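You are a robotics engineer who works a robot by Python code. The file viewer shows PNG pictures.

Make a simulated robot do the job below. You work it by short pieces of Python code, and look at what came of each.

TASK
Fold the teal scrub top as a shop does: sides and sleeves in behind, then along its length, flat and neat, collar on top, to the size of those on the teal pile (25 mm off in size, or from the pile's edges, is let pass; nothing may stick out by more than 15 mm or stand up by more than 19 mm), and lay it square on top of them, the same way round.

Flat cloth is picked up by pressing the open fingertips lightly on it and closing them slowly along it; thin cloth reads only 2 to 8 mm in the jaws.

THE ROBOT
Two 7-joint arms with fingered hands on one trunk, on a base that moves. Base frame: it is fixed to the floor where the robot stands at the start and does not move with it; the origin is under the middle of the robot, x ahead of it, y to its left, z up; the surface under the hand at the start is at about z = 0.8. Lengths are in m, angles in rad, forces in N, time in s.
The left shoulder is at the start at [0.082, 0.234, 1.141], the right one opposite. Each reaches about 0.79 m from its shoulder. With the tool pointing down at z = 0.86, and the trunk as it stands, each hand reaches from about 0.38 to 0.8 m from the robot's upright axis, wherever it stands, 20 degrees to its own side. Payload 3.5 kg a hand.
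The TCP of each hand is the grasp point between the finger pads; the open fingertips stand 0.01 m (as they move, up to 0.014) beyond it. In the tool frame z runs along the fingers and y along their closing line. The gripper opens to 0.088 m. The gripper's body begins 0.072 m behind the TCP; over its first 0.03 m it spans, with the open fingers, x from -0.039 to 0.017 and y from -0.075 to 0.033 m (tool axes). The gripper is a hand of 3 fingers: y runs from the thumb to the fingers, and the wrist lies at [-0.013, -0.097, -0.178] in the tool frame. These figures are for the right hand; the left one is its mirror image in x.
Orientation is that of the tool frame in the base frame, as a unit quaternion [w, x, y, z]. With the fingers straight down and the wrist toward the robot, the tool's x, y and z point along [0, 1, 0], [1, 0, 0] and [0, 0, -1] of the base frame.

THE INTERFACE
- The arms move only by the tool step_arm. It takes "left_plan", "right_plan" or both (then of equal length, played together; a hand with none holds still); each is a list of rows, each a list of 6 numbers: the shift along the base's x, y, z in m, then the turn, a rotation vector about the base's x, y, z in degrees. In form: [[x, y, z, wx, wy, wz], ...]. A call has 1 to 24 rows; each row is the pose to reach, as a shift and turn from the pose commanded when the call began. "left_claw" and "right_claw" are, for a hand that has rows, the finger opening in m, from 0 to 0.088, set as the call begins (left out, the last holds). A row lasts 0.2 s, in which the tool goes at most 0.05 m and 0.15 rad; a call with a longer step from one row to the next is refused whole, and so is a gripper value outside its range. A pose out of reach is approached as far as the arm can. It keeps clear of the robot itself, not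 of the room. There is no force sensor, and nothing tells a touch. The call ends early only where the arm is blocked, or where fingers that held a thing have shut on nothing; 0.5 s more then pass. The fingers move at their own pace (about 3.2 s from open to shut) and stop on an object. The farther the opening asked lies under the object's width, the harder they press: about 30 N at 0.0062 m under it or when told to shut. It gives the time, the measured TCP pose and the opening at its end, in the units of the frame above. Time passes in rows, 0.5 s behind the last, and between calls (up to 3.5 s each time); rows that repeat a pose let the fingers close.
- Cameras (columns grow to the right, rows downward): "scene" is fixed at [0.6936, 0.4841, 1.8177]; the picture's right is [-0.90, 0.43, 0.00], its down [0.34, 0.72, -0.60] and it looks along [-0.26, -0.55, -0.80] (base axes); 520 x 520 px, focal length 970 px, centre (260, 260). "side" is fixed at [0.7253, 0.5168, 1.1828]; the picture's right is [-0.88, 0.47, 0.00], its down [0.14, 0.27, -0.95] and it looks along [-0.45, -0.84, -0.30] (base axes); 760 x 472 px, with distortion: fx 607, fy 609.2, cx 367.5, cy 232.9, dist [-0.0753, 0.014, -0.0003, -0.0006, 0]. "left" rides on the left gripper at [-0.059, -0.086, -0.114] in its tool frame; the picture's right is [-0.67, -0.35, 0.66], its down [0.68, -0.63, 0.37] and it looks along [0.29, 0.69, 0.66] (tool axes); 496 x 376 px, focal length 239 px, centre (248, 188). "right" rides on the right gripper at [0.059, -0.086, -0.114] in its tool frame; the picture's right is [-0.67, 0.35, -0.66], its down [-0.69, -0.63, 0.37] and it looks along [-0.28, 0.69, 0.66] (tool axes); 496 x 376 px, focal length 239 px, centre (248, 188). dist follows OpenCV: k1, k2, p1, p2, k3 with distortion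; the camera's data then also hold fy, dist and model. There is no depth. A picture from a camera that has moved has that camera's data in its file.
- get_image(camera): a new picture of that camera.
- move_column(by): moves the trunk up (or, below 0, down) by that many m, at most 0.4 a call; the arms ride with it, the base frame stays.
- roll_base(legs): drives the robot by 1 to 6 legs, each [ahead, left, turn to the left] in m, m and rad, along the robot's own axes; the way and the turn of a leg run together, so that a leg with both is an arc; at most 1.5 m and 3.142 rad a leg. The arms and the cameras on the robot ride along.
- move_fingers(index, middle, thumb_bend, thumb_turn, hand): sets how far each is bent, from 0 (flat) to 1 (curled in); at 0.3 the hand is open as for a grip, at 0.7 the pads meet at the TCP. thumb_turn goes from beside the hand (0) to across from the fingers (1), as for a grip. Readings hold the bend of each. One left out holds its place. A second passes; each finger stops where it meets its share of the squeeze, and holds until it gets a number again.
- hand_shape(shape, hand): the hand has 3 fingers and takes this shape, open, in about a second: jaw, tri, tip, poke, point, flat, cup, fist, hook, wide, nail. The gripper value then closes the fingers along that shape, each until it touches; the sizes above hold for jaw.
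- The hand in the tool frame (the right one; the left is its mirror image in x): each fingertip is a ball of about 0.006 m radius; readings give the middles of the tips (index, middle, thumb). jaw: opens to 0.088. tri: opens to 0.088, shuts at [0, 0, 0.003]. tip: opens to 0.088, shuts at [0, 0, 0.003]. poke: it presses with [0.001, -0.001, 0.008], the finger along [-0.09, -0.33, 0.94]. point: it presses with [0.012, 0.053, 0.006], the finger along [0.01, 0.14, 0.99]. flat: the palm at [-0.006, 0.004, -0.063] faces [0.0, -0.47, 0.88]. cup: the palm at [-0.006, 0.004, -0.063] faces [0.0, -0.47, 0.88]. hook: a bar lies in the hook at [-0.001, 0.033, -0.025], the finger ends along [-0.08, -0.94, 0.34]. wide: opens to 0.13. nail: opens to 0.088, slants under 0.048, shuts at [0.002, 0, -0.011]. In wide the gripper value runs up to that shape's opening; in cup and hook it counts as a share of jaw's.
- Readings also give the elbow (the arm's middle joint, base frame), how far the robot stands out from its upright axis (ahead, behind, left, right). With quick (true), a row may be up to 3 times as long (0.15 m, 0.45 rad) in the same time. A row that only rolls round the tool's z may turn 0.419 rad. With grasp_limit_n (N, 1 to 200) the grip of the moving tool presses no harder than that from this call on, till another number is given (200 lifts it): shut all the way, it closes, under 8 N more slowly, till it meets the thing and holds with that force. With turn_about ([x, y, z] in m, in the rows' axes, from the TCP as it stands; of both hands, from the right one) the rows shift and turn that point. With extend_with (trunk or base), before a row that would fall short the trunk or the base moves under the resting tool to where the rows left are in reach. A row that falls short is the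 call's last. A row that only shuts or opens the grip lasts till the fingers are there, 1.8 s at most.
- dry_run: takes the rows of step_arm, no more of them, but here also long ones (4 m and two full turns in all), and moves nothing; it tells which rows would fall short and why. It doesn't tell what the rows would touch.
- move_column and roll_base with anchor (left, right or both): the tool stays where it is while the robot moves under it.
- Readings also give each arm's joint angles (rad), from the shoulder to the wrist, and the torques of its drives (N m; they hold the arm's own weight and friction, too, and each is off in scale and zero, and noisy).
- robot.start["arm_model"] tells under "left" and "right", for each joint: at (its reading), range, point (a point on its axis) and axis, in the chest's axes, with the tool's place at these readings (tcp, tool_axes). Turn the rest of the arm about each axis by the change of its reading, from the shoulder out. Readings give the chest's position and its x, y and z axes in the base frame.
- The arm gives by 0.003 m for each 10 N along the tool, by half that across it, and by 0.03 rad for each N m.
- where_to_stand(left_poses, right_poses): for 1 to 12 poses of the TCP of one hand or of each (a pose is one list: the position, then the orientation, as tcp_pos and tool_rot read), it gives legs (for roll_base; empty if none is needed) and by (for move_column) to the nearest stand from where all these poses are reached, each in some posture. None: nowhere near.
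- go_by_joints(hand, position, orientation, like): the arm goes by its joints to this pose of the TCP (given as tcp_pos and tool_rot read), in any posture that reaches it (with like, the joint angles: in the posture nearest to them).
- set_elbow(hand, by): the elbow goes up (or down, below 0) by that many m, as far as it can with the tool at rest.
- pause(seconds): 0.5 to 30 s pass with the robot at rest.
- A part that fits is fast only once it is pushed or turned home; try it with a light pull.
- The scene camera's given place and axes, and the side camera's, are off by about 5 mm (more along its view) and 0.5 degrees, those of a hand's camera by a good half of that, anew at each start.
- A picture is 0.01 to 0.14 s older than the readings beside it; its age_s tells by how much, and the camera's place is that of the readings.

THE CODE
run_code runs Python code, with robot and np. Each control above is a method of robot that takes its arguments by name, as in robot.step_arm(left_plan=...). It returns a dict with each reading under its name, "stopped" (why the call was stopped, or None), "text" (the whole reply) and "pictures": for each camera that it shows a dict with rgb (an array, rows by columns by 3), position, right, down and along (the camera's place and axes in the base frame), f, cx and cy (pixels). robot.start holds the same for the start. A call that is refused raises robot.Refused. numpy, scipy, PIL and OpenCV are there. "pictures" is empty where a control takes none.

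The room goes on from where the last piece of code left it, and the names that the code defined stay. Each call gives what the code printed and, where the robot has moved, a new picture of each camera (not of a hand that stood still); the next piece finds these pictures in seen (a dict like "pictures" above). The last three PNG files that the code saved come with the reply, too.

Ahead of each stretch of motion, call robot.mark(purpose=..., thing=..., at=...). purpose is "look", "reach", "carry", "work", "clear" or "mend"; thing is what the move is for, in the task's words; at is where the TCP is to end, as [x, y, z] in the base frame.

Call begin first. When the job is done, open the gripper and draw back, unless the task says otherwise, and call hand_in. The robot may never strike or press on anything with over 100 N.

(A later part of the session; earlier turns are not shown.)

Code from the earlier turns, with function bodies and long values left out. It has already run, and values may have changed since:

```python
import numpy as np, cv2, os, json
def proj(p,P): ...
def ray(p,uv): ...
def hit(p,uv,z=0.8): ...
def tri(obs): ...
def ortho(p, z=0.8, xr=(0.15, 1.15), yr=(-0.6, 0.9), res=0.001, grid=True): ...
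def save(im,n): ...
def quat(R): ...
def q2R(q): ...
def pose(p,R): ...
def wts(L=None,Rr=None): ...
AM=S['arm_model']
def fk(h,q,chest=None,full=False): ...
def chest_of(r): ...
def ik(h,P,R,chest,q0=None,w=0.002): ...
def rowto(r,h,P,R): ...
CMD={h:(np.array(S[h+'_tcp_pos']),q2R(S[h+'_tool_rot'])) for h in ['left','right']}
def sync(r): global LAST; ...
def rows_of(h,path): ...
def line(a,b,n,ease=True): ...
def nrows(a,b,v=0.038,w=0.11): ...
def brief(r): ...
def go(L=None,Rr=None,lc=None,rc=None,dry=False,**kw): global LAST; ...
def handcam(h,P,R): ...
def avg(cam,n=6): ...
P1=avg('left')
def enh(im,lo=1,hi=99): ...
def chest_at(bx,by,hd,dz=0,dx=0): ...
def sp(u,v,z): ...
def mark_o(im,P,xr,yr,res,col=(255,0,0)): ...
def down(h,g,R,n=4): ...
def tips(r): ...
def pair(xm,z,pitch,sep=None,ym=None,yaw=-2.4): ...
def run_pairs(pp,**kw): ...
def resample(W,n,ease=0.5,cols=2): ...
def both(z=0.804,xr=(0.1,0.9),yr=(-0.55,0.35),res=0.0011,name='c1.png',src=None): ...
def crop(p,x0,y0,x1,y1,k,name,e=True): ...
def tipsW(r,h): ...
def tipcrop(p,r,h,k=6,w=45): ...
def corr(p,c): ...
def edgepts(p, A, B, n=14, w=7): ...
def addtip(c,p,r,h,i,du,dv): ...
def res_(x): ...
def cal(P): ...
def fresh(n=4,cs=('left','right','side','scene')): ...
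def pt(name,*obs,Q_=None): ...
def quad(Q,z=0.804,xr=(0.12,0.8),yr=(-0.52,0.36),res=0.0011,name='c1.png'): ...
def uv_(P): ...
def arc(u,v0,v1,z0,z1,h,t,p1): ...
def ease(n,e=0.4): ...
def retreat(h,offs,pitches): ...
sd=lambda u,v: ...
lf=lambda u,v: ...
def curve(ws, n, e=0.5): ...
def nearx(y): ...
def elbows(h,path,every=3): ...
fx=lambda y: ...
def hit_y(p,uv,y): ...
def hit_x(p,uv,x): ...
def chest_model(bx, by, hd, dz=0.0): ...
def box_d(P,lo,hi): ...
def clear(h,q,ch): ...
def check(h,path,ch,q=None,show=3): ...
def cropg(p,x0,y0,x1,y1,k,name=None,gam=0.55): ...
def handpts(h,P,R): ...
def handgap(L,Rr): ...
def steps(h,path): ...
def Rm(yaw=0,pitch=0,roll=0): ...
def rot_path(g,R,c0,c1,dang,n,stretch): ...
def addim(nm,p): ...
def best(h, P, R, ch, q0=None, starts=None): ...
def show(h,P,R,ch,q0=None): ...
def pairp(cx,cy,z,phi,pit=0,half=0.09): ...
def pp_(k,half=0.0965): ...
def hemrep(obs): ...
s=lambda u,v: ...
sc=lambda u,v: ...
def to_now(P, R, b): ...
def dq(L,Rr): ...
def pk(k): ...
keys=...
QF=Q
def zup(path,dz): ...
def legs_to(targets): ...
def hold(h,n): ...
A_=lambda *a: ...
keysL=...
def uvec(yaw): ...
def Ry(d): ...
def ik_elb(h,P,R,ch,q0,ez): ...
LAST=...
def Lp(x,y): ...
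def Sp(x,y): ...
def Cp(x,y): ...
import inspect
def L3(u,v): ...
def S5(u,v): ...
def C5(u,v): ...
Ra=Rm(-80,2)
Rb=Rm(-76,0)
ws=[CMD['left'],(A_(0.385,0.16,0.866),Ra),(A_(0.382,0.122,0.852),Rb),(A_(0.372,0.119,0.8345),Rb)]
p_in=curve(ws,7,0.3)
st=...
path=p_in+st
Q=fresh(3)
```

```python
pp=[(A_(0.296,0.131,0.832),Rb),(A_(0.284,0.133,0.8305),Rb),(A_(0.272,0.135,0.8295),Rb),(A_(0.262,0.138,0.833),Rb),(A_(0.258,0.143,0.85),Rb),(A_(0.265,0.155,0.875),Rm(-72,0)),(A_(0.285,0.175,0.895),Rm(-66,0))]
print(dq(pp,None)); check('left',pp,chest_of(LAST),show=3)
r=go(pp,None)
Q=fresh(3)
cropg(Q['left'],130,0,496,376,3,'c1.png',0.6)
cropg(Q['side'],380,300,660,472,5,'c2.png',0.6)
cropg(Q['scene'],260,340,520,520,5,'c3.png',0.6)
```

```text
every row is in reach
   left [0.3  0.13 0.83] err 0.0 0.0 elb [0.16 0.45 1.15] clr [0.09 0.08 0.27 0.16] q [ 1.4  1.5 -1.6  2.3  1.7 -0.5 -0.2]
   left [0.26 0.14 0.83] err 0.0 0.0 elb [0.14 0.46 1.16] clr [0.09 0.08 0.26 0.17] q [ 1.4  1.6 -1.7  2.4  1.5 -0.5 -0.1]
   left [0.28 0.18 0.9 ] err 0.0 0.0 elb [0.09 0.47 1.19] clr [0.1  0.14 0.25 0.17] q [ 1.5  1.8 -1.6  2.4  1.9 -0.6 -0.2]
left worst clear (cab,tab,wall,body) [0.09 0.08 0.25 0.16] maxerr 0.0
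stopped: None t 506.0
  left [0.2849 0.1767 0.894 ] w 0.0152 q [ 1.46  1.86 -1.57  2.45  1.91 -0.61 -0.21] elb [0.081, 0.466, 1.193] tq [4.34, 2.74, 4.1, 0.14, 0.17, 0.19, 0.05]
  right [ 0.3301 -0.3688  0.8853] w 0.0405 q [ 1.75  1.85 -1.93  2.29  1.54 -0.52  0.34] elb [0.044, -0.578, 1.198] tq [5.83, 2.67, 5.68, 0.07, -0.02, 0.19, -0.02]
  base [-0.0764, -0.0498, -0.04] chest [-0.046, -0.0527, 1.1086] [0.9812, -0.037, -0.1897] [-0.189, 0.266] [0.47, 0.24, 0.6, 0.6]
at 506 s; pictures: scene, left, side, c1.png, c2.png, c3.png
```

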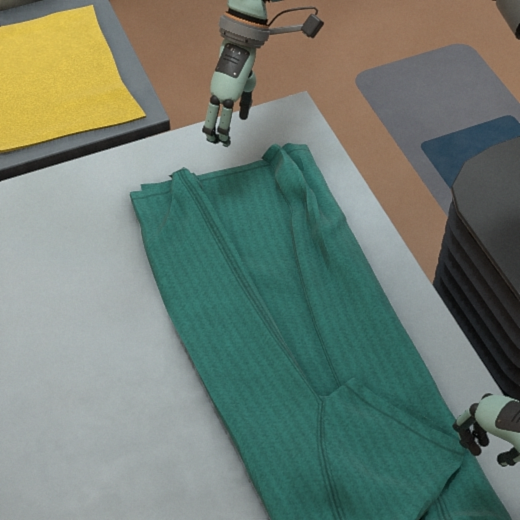

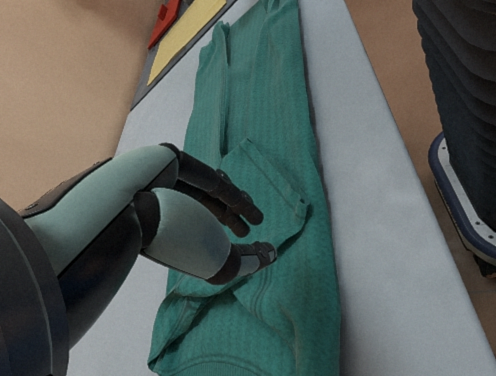

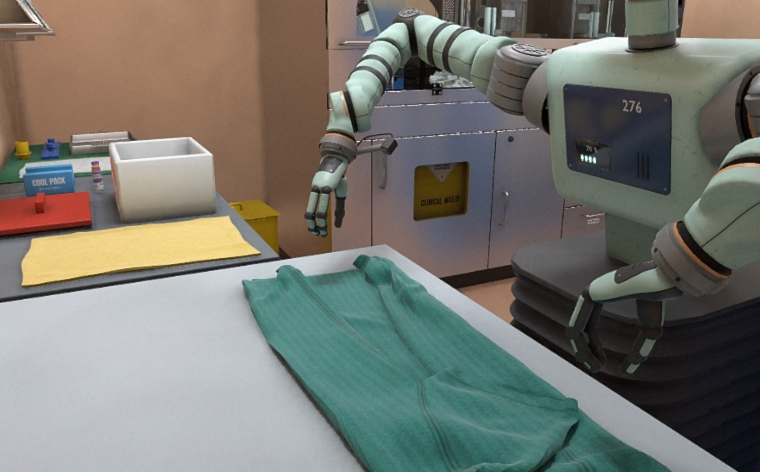

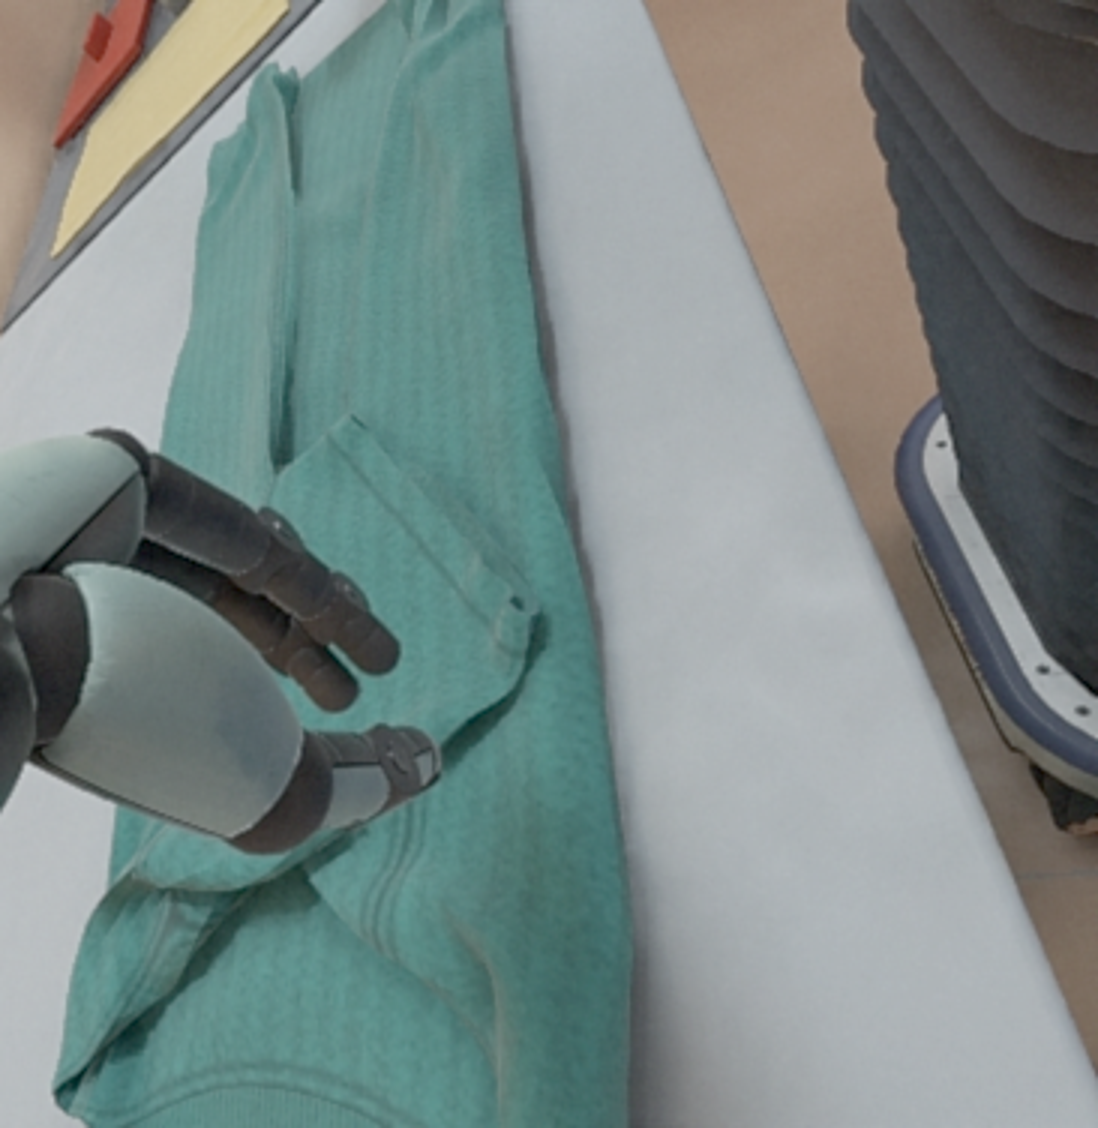

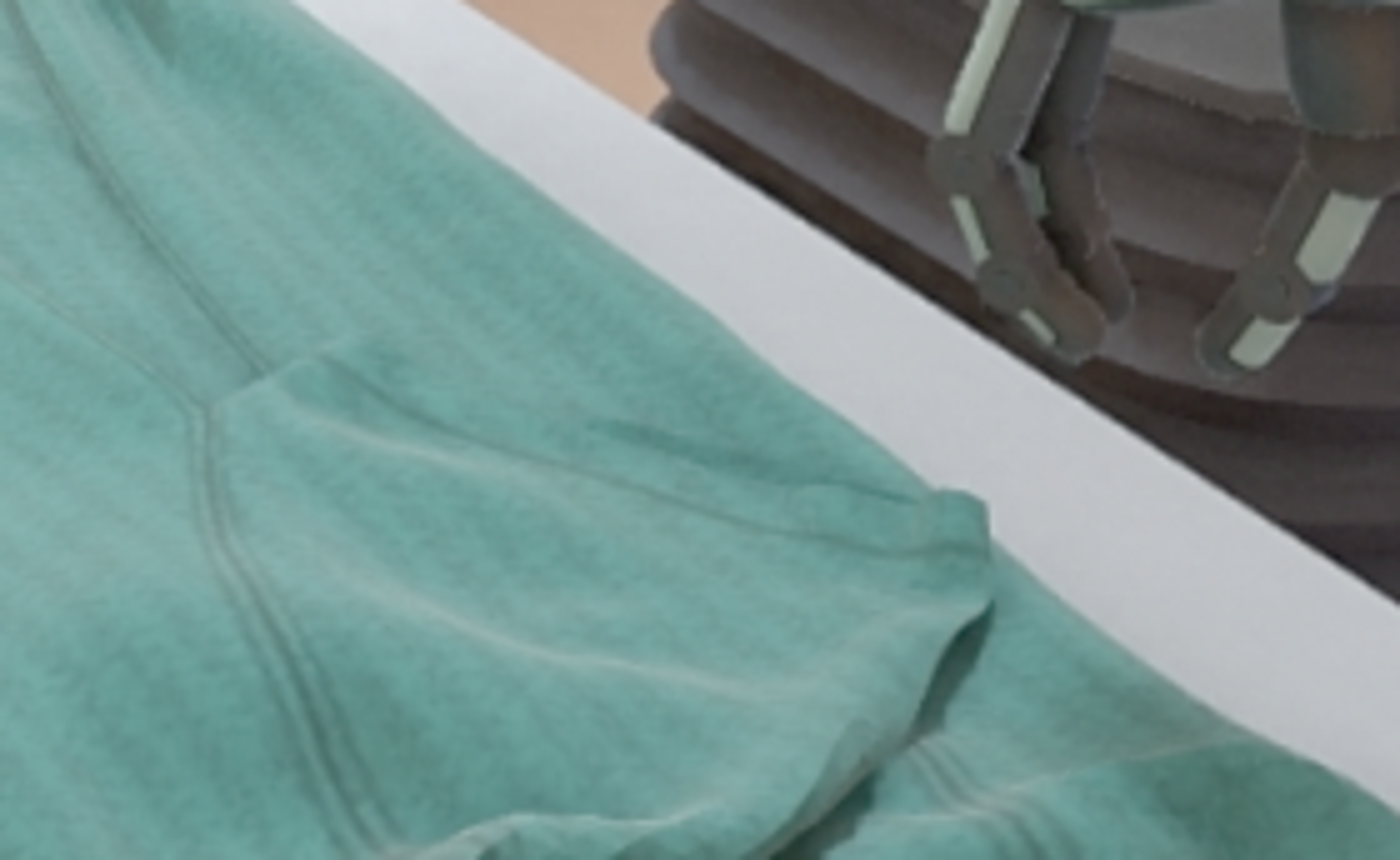

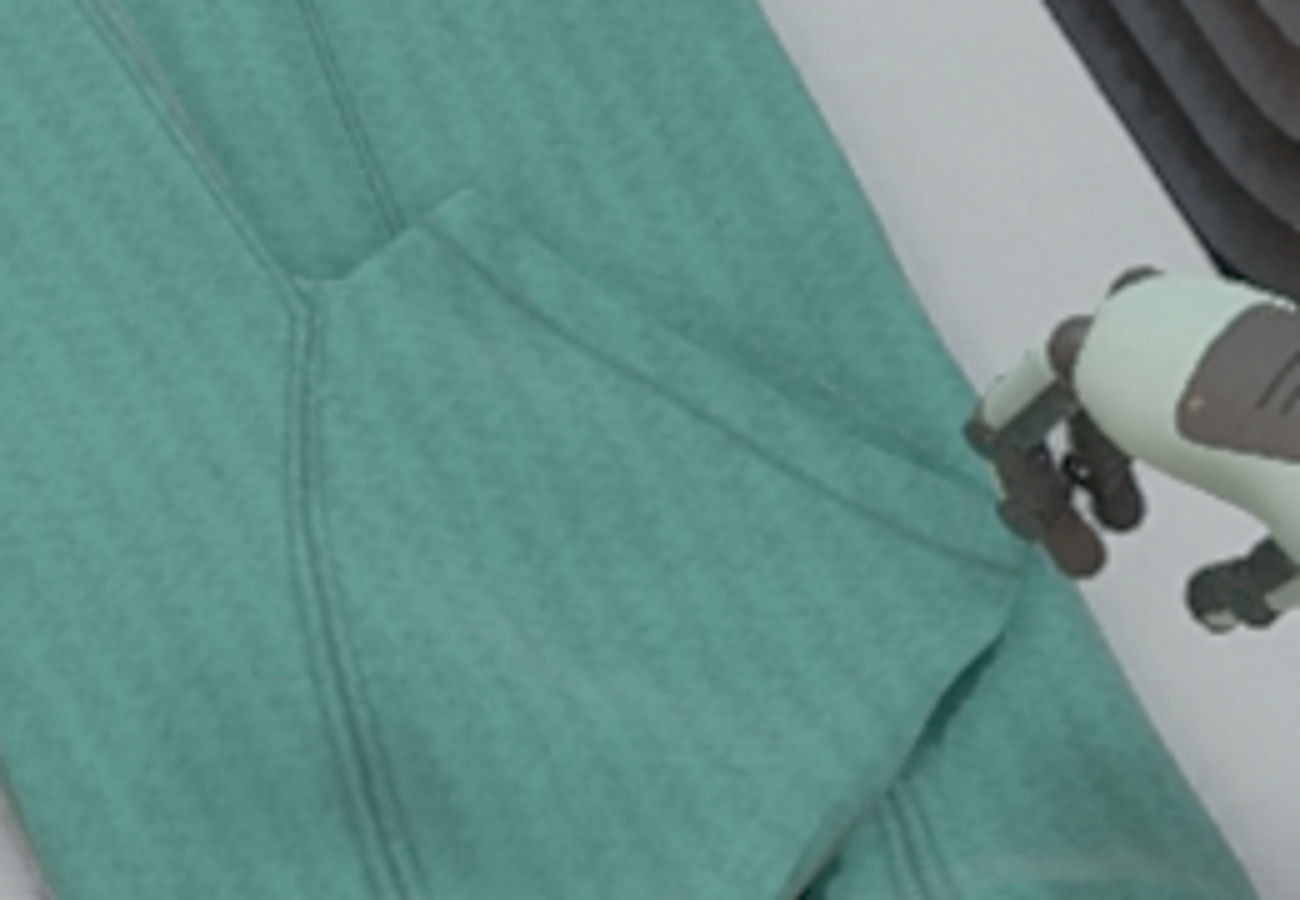

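```python
import os,types
print(os.getcwd(), sorted(os.listdir('.'))[:60])
g=globals()
pics=[k for k,v in g.items() if isinstance(v,dict) and (('rgb' in v) or any(isinstance(x,dict) and 'rgb' in x for x in v.values()) or 'pictures' in v)]
print(pics)
print([k for k in g if not k.startswith('_') and not isinstance(g[k],types.ModuleType)])
print(os.cpu_count())
```

```text
/workdir/runs/start0 ['.link', '.mark', '.new', '.shown', 'a.png', 'b.png', 'c.png', 'c1.png', 'c2.png', 'c3.png', 'now.json', 'o_left.png', 'o_right.png', 'o_side.png', 'pics', 'plan.png', 'printed.txt', 's_left.png', 's_right.png', 's_scene.png', 's_side.png']
['seen', 'S', 'P0', 'r', 'LAST', 'P1', 'P1s', 'P1d', 'P1r', 'P2', 'P3', 'P4', 'R4', 'Q', 'p4', 'Q5', 'Q6', 'g', 'vv', 'QF', 'S0', 'Qa']
['robot', 'seen', 'S', 'k', 'p', 'im', 'proj', 'ray', 'hit', 'tri', 'ortho', 'save', 'P0', 'a', 'b', 'c', 'Rot', 'R0', 'Rm', 'quat', 'q2R', 'pose', 'wts', 'least_squares', 'AM', 'fk', 'chest_of', 'ik', 'ch0', 'h', 'P', 'T', 'pts', 'z', 'rowto', 'pitch', 'x', 'r', 'Slerp', 'CMD', 'LAST', 'sync', 'rows_of', 'line', 'nrows', 'brief', 'go', 'handcam', 'pile', 'ims', 'R', 'P1', 'avg', 'enh', 'A', 'B', 'uv', 'P1s', 'P1d', 'P1r', 'chest_at', 'ch', 'y', 'q', 'dx', 'pt', 'e', 'ea', 'TH', 'U', 'V', 'HEM', 'sp', 'gL', 'gR', 'TL', 'TR', 'n', 'L', 'Rr', 'P2', 'mark_o', 'xr', 'yr', 'RG', 'down', 'P3', 'tips', 'MID', 'D', 'SEP', 'pair', 'run_pairs', 'zs', 'pp', 'd', 'PchipInterpolator', 'resample', 'W', 'w', 'q2', 'both', 's', 'fresh', 'P4', 'res', 'crop', 'tipsW', 'tipcrop', 'R4', 'corr', 'edgepts', 'poly', 'segs', 'views', 'E', 'vi', 'si', 'i', 'j', 'Counter', 'TP', 'addtip', 'cams', 'res_', 'CAL', 'PL', 'rr', 'cal', 'Q', 'p1', 'p0', 'p4', 'p2', 'quad', 'sh', 'uv_', 'uL', 'vL', 'uR', 'vR', 'F', 'arc', 'ts', 'vL1', 'vR1', 'ease',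 't1', 't2', 'retreat', 'offs', 'fr', 'Q5', 'sd', 'sc', 'lf', 'curve', 'RS', 'sL', 'pR', 'eL', 'nearx', 'RL', 'RR', 'aL', 'aR', 'elbows', 'ex', 'zS', 't', 'yl', 'fx', 'Q6', 'hit_y', 'hit_x', 'chest_model', 'box_d', 'clear', 'check', 'qL', 'qR', 'qL2', 'qR2', 'hL', 'hR', 'RhL', 'RhR', 'cropg', 'RpR', 'nm', 'xs', 'pt_', 'Rq', 'path', 'WL', 'WR', 'fr2', 'handpts', 'handgap', 'pR2', 'f', 'g', 'Rr_', 'gr', 'gl', 'L2', 'steps', 'pl', 'pr', 'RL1', 'RR1', 'rot_path', 'c0', 'c1', 'dang', 'R2', 'addim', 'v', 'vv', 'best', 'show', 'bx', 'by', 'hd', 'dz', 'cx', 'cy', 'phi', 'pit', 'n_', 'pairp', 'keys', 'pl_', 'pr_', 'Lh', 'Rh', 'hl', 'hr', 'a1', 'a2', 'a3', 'a4', 'a5', 'a6', 'tl', 'tr', 'pp_', 'hemrep', 'to_now', 'dq', 'yaw', 'tx', 'ty', 'pk', 'pitR', 't_', 'QF', 'S0', 'd_', 'ok', 'zup', 'legs_to', 'legs', 'roll', 'b2', 'L3', 'R3', 'ch2', 'ye', 'hold', 'A_', 'keysL', 'keysR', 'kl', 'kr', 'off', 'Qa', 'marks', 'tipsat', 'X', 'uvec', 'eR', 'pL', 'uL_', 'st', 'u', 'th', 'g0', 'g1', 'g2', 'g1b', 'R54', 'Rp', 's0', 's1', 's2', 'R70', 'h0', 'R88', 'Ry', 'q0', 'chh', 'Pp', 'ik_elb', 'top', 'up', 'q1', 'dzb', 'e0', 'dn', 'out', 'end', 'Lp', 'Sp', 'Cp', 'Ra', 'S5', 'Rs', 'p3', 'C5', 'Rb', 'ws', 'p_in', 'pics']
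2
at 506 s; pictures: none, as the robot has not moved
```

```python
from PIL import Image
rows=[]
for nm in ['Q5','Q6','QF','Qa']:
    v=globals()[nm]
    ims=[]
    for c in ['scene','side','left','right']:
        if c in v: 
            a=np.clip(v[c]['rgb'],0,255).astype(np.uint8); im=Image.fromarray(a); im=im.resize((int(im.width*330/im.height),330)); ims.append(np.array(im))
    row=np.hstack(ims); rows.append(row)
Wd=max(r_.shape[1] for r_ in rows)
Image.fromarray(np.vstack([np.pad(r_,((0,0),(0,Wd-r_.shape[1]),(0,0))) for r_ in rows])).save('c1.png')
```

```text
at 506 s; pictures: c1.png
```

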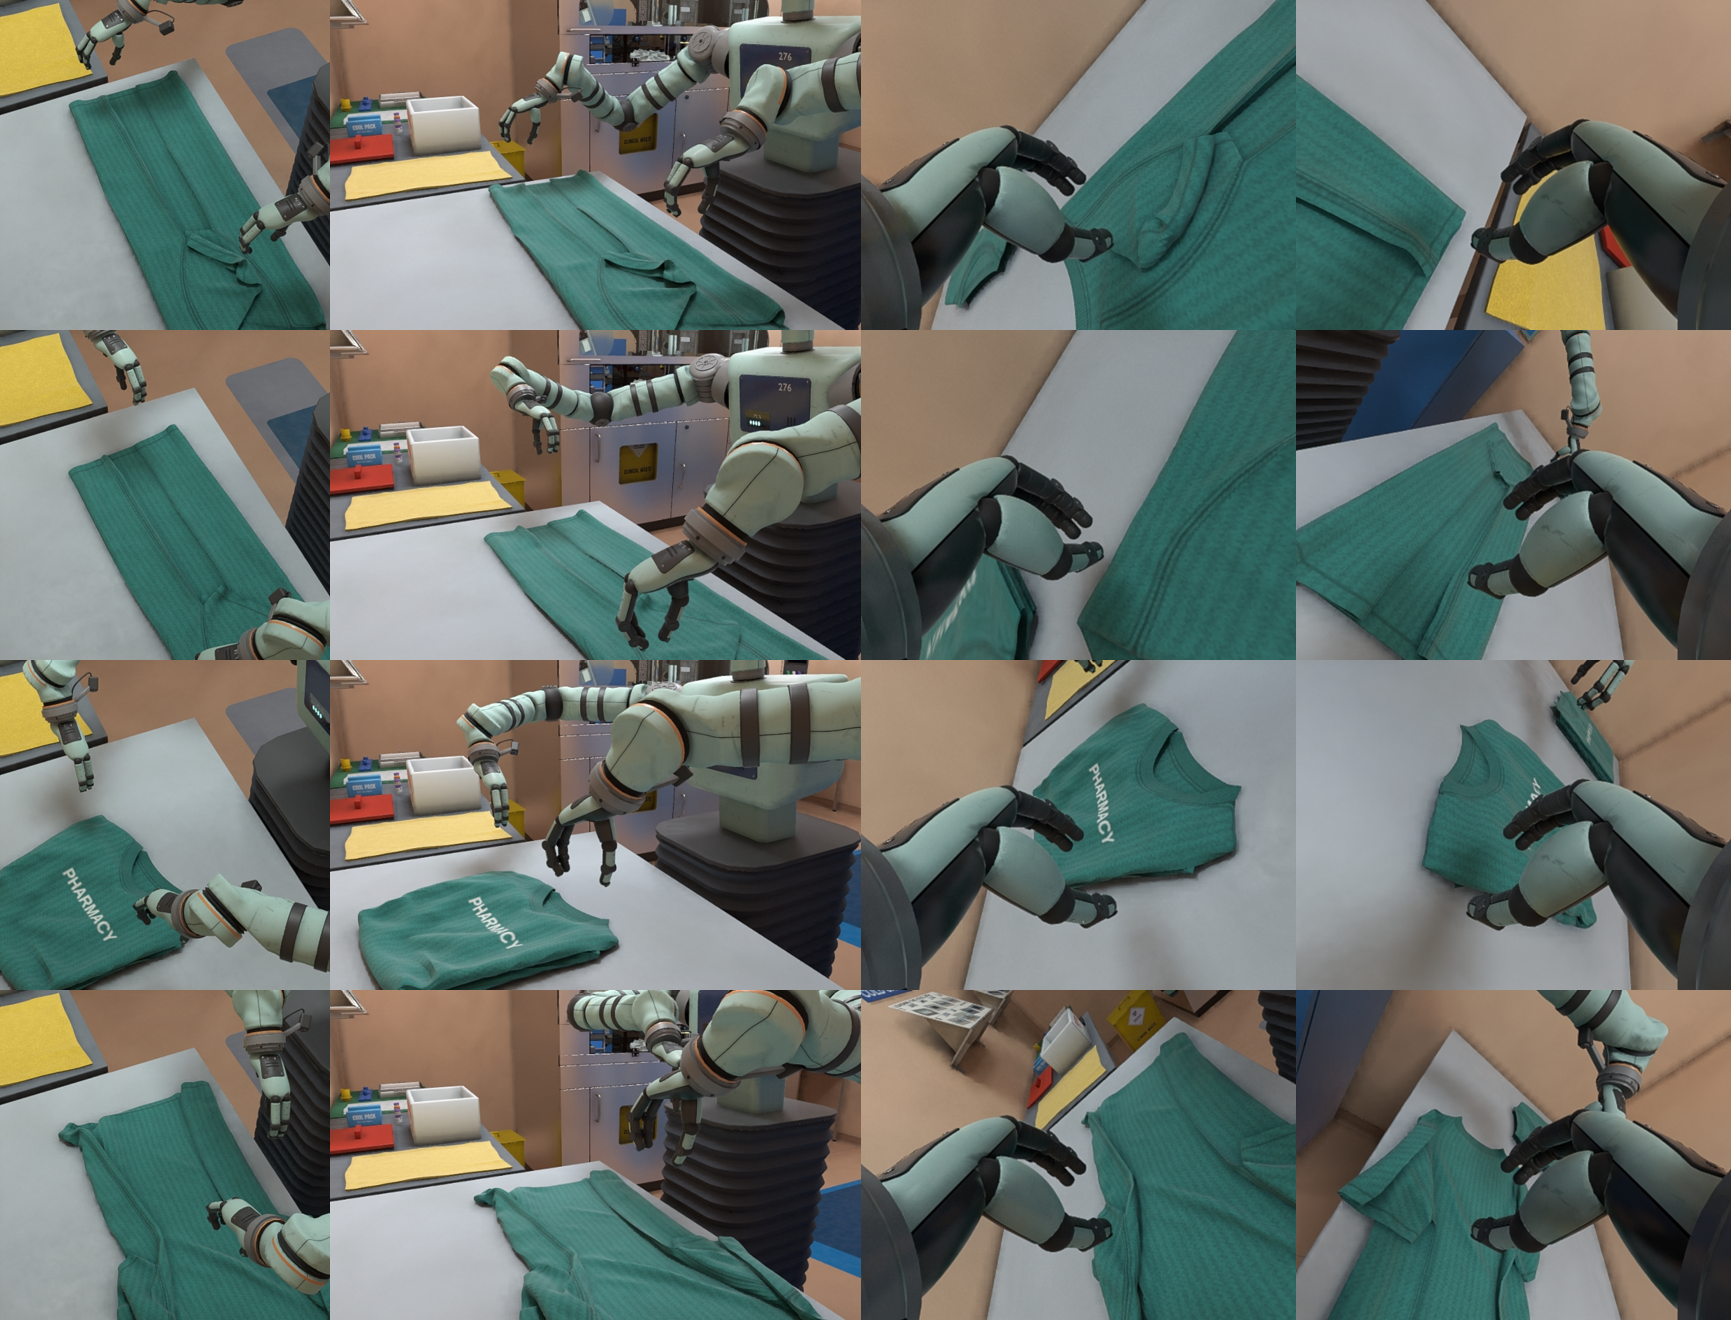

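```python
quad(QF,0.815,(0.25,0.8),(-0.35,0.3),0.001,'c1.png')
cropg(QF['side'],0,220,480,472,3,'c2.png',0.6)
print(P1.keys() if isinstance(P1,dict) else None)
print(keys if len(str(keys))<2000 else 'long')
print(str(keysL)[:1500])
```

```text
dict_keys(['position', 'right', 'down', 'along', 'f', 'cx', 'cy', 'age_s', 'rgb'])
[(0.625, -0.081, 0.965, 12.5, 0, 8), (0.705, -0.084, 0.885, 12, 7, 28), (0.742, -0.086, 0.826, 12, 10, 32)]
[(array([0.202, 0.06 , 0.812]), array([[ 0.25881905,  0.96460206,  0.05055265],
       [ 0.96592583, -0.25846434, -0.01354554],
       [ 0.        ,  0.05233596, -0.99862953]])), (array([0.33, 0.11, 0.92]), array([[-0.20791169,  0.96328734,  0.16985355],
       [ 0.9781476 ,  0.20475305,  0.03610349],
       [ 0.        ,  0.17364818, -0.98480775]])), (array([0.45 , 0.146, 0.825]), array([[-0.57357644,  0.79124012,  0.21201215],
       [ 0.81915204,  0.55403229,  0.14845251],
       [ 0.        ,  0.25881905, -0.96592583]])), (array([0.58 , 0.06 , 0.815]), array([[-0.17364818,  0.98106026,  0.08583165],
       [ 0.98480775,  0.17298739,  0.01513444],
       [ 0.        ,  0.08715574, -0.9961947 ]])), (array([0.35 , 0.16 , 0.825]), array([[ 0.81915204,  0.57357644,  0.        ],
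       [ 0.57357644, -0.81915204,  0.        ],
       [ 0.        ,  0.        , -1.        ]]))]
at 506 s; pictures: c1.png, c2.png
```

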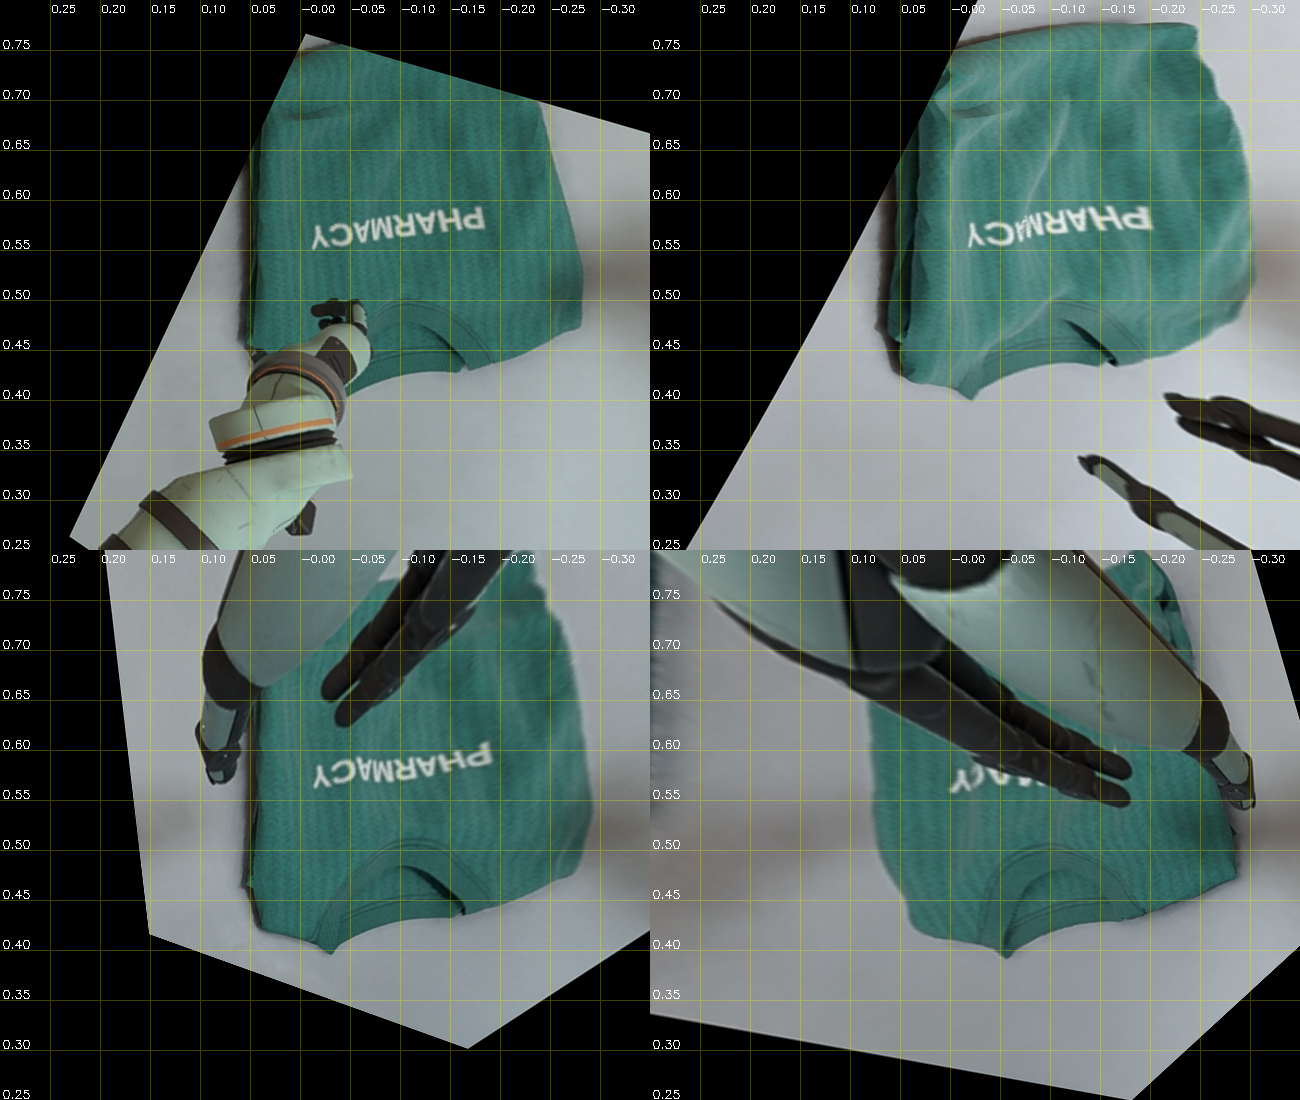

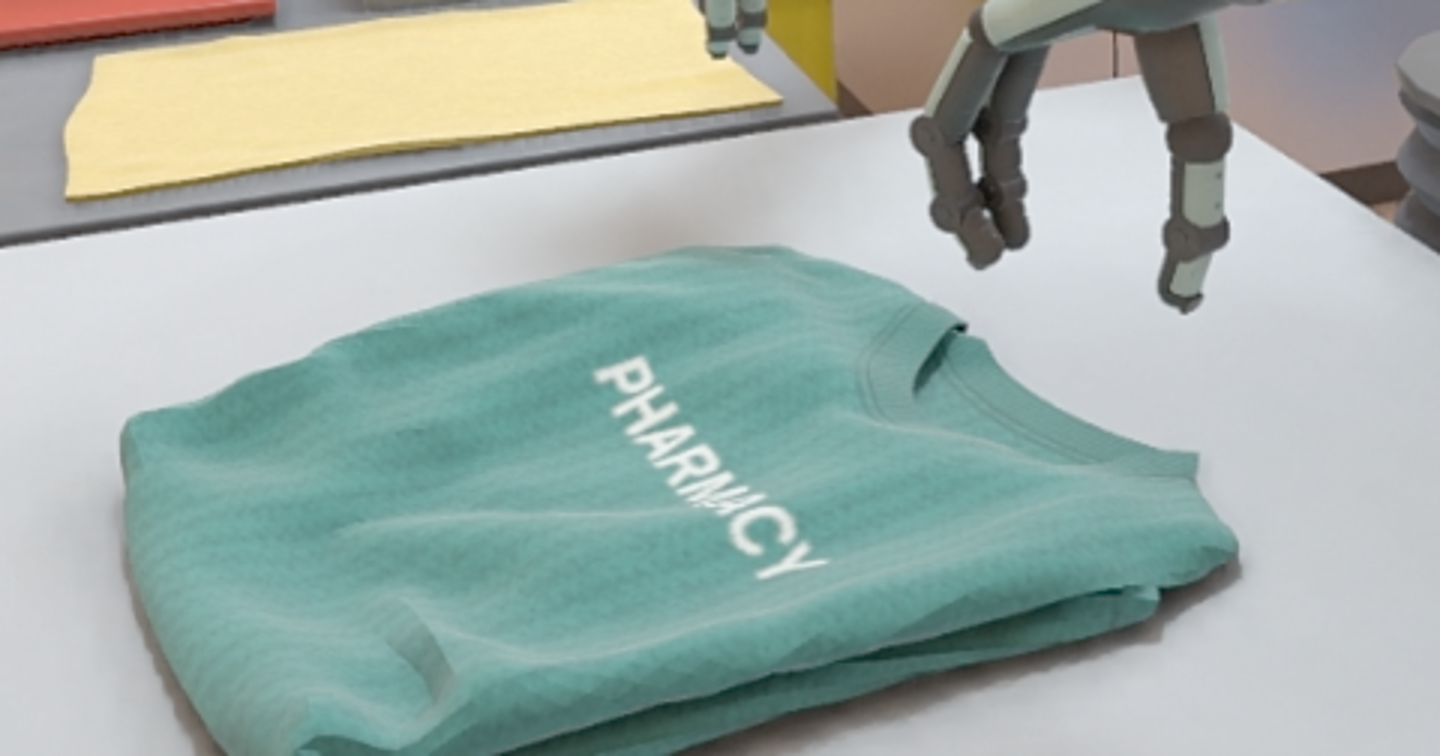

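```python
import dis
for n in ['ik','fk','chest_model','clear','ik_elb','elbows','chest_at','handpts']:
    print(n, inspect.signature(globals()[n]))
for dz in [0.1,0.05,0,-0.05,-0.1,-0.15,-0.2]:
    c=chest_model(0,0,0,dz); print(dz,np.round(c[0],3),np.round(c[1][:,0] if c[1].ndim==2 else c[1],3))
print(chest_of(LAST))
o=ik('left',A_(0.5,0.3,0.9),Rm(0,0),chest_of(LAST)) if False else None
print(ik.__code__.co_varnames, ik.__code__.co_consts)
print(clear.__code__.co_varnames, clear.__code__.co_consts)
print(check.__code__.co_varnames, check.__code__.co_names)
save(P1['rgb'],'c1.png')
print(AM['left'])
```

```text
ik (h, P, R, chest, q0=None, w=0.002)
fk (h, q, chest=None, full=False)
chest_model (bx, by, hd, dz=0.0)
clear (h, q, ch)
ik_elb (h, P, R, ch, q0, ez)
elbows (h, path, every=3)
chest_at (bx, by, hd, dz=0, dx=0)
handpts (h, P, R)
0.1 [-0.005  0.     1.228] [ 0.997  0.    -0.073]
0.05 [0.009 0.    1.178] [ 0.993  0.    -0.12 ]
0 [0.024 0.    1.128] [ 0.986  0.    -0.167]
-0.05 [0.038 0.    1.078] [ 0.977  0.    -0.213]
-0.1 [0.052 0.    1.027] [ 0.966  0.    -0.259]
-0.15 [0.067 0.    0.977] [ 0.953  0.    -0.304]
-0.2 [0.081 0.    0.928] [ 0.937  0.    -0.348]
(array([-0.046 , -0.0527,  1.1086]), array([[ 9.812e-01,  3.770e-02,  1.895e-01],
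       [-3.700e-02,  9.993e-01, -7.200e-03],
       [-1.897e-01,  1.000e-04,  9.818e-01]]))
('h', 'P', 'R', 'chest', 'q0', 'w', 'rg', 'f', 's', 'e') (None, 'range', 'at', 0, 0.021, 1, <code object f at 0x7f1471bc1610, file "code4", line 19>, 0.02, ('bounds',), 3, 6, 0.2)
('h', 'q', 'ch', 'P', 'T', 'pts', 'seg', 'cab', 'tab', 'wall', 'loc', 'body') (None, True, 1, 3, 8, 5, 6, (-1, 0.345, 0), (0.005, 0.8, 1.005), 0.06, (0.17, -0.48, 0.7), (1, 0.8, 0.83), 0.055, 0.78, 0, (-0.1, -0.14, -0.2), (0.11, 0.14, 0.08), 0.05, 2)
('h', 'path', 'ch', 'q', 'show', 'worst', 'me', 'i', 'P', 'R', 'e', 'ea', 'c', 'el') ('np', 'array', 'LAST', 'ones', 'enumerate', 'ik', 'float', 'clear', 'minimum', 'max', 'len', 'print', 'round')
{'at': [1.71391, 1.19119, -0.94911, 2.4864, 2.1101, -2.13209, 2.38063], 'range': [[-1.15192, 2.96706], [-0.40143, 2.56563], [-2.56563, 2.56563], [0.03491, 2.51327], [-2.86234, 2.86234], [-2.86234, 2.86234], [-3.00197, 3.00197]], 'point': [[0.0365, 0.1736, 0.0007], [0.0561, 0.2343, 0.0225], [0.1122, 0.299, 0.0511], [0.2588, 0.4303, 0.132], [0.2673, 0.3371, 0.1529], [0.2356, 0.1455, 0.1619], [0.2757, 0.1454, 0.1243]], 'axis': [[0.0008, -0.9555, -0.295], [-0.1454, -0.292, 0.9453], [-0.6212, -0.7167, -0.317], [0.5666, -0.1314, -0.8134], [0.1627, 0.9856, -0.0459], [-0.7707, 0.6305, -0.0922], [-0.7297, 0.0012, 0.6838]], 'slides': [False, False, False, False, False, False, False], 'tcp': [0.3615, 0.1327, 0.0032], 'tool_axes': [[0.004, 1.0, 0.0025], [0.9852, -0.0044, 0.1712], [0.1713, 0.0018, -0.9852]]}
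at 506 s; pictures: c1.png
```

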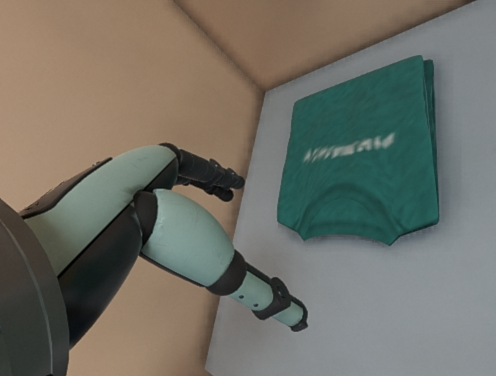

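```python
Q=fresh(6)
cropg(Q['right'],0,60,330,376,4,'c1.png',0.6)
cropg(Q['side'],225,235,465,355,6,'c2.png',0.6)
cropg(Q['scene'],115,125,355,285,6,'c3.png',0.6)
```

```text
at 506 s; pictures: c1.png, c2.png, c3.png
```

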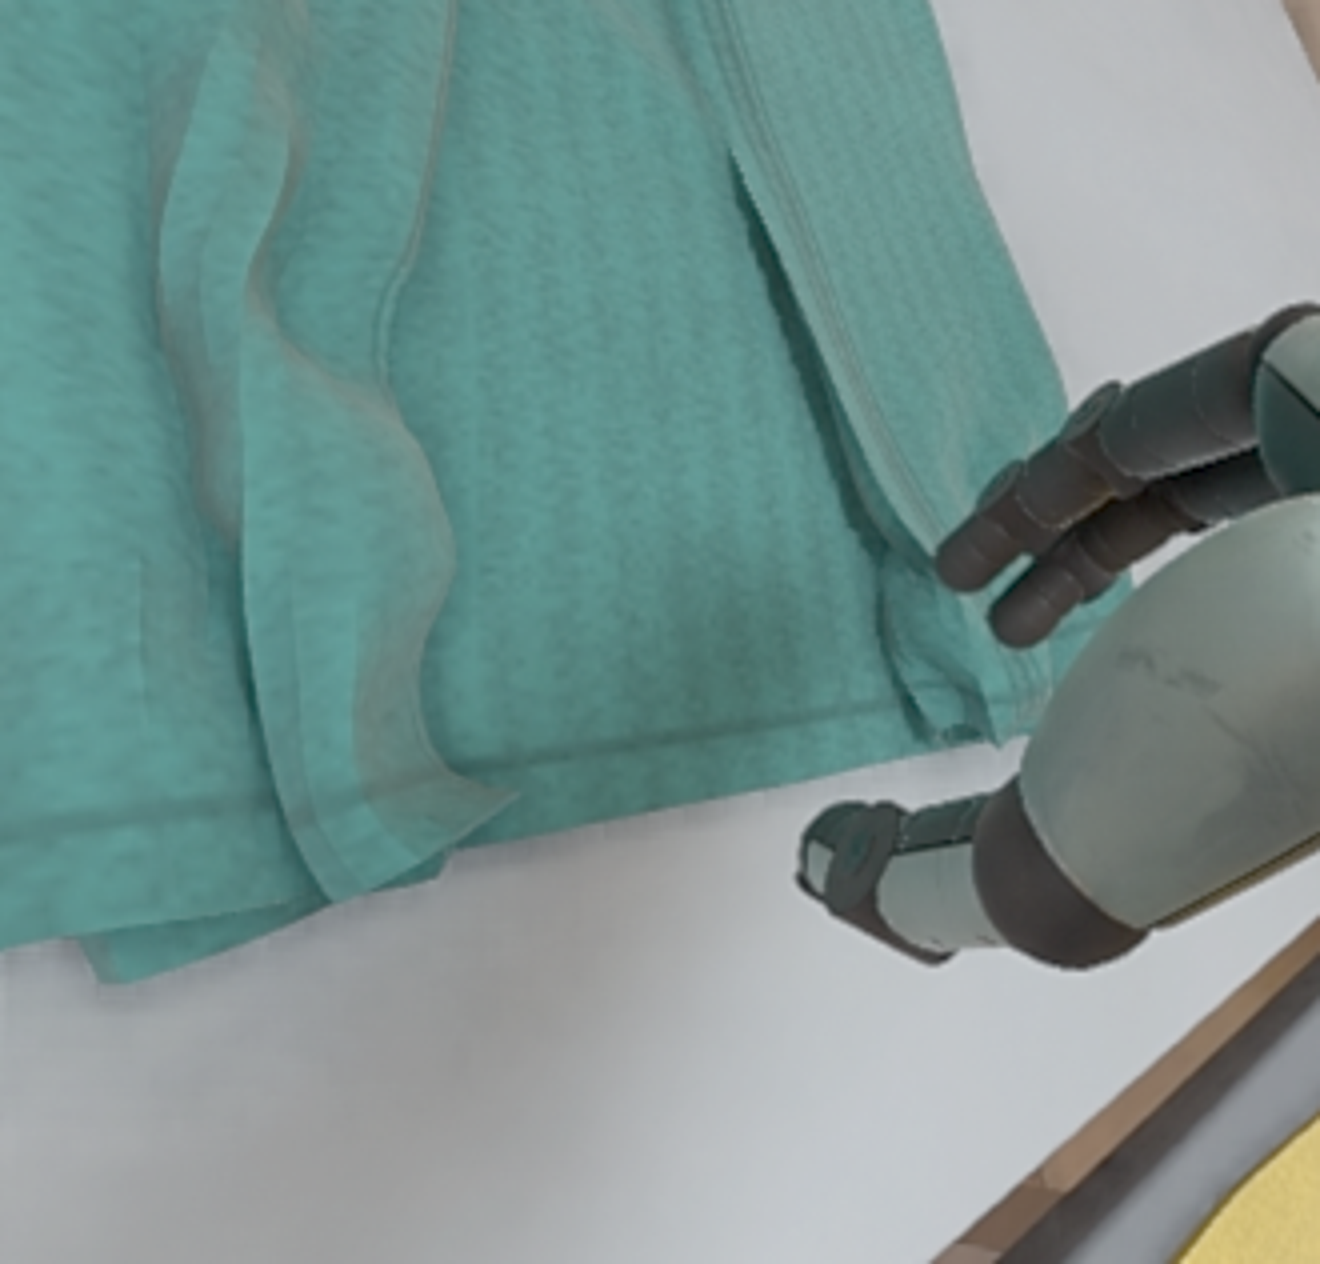

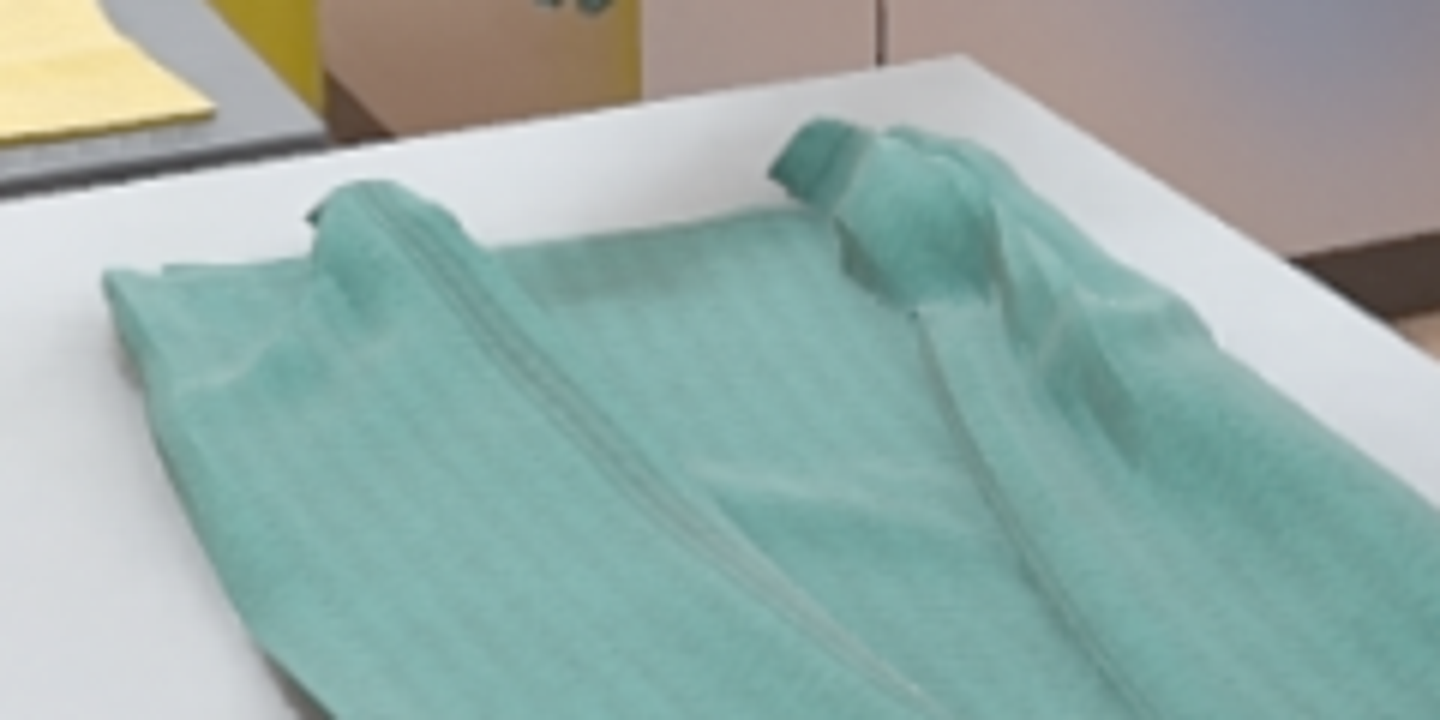

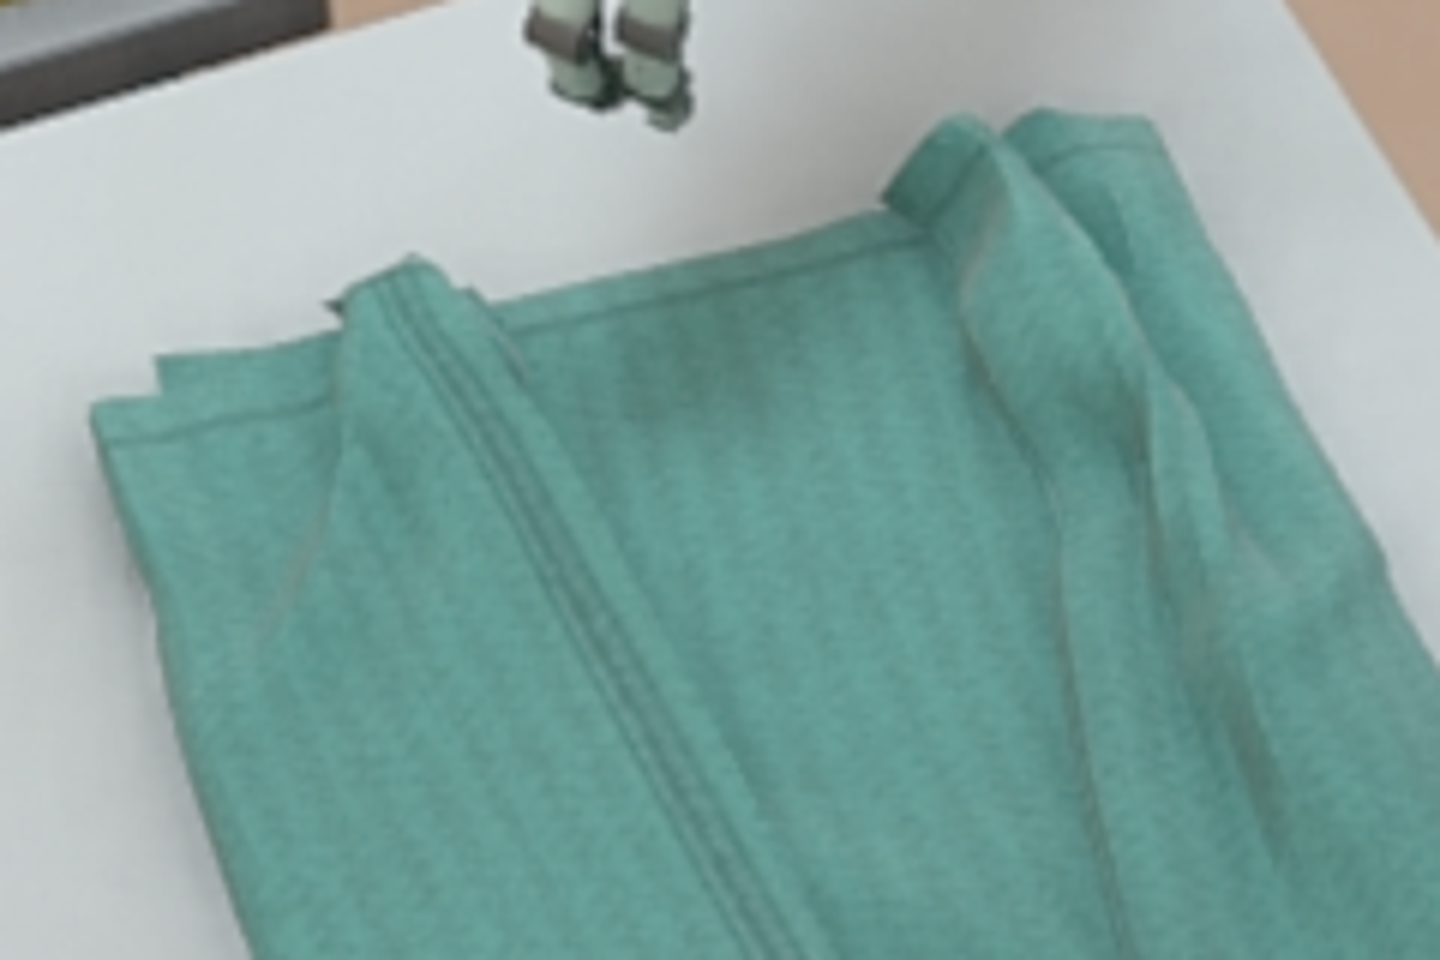

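```python
def RC(u,v): return ('right',(u/4,60+v/4))
def SD(u,v): return ('side',(225+u/6,235+v/6))
def SC(u,v): return ('scene',(115+u/6,125+v/6))
pt('near flap corner',RC(518,795),SC(882,198),SD(768,175))
pt('arch top at hem',RC(335,903),SC(965,115),SD(820,118))
pt('seam bulge',RC(455,565),SC(962,305))
pt('seam foot',RC(385,385),SC(1040,470))
pt('seam 2',RC(410,262),SC(1060,520),SD(915,315))
pt('arch kink',RC(250,290),SC(1145,370))
pt('under corner',RC(105,983),SC(1040,108))
pt('hem meets arch',RC(448,850),SC(880,208))
pt('far knot top',RC(1000,745),SC(413,255),SD(370,180))
pt('far knot low',RC(935,740),SC(470,288))
pt('far crease corner',SC(92,403),SD(105,270))
pt('far under corner',SC(157,356),SD(163,266))
pt('far little tip',SC(325,303),SD(307,215))
print(hit(Q['scene'],(115+1150/6,125+118/6),0.808), hit(Q['scene'],(115+92/6,125+403/6),0.81), hit(Q['scene'],(115+700/6,125+258/6),0.803))
quad(Q,0.808,(0.18,0.53),(-0.44,-0.1),0.0005,'c1.png')
```

```text
near flap corner [ 0.2901 -0.3592  0.8156] [0.0012 0.0011 0.0007]
arch top at hem [ 0.2642 -0.368   0.8243] [0.0033 0.0007 0.004 ]
seam bulge [ 0.2892 -0.318   0.8208] [0.0007 0.0007]
seam foot [ 0.29   -0.2763  0.8077] [0.001 0.001]
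seam 2 [ 0.2977 -0.2544  0.8147] [0.0012 0.0032 0.0028]
arch kink [ 0.2666 -0.2724  0.8343] [0.001 0.001]
under corner [ 0.2402 -0.3675  0.8161] [0.0034 0.0034]
hem meets arch [ 0.2841 -0.3654  0.8032] [0.0022 0.0022]
far knot top [ 0.3978 -0.3854  0.8225] [0.0007 0.0025 0.0028]
far knot low [ 0.3858 -0.3781  0.8123] [0.0011 0.0011]
far crease corner [ 0.4777 -0.3795  0.8143] [0.001 0.001]
far under corner [ 0.4577 -0.393   0.8068] [0.0011 0.0011]
far little tip [ 0.4198 -0.3813  0.8188] [0.0008 0.0008]
[ 0.21736501 -0.36216482  0.808     ] [ 0.47587784 -0.38286195  0.81      ] [ 0.33034284 -0.37075061  0.803     ]
at 506 s; pictures: c1.png
```

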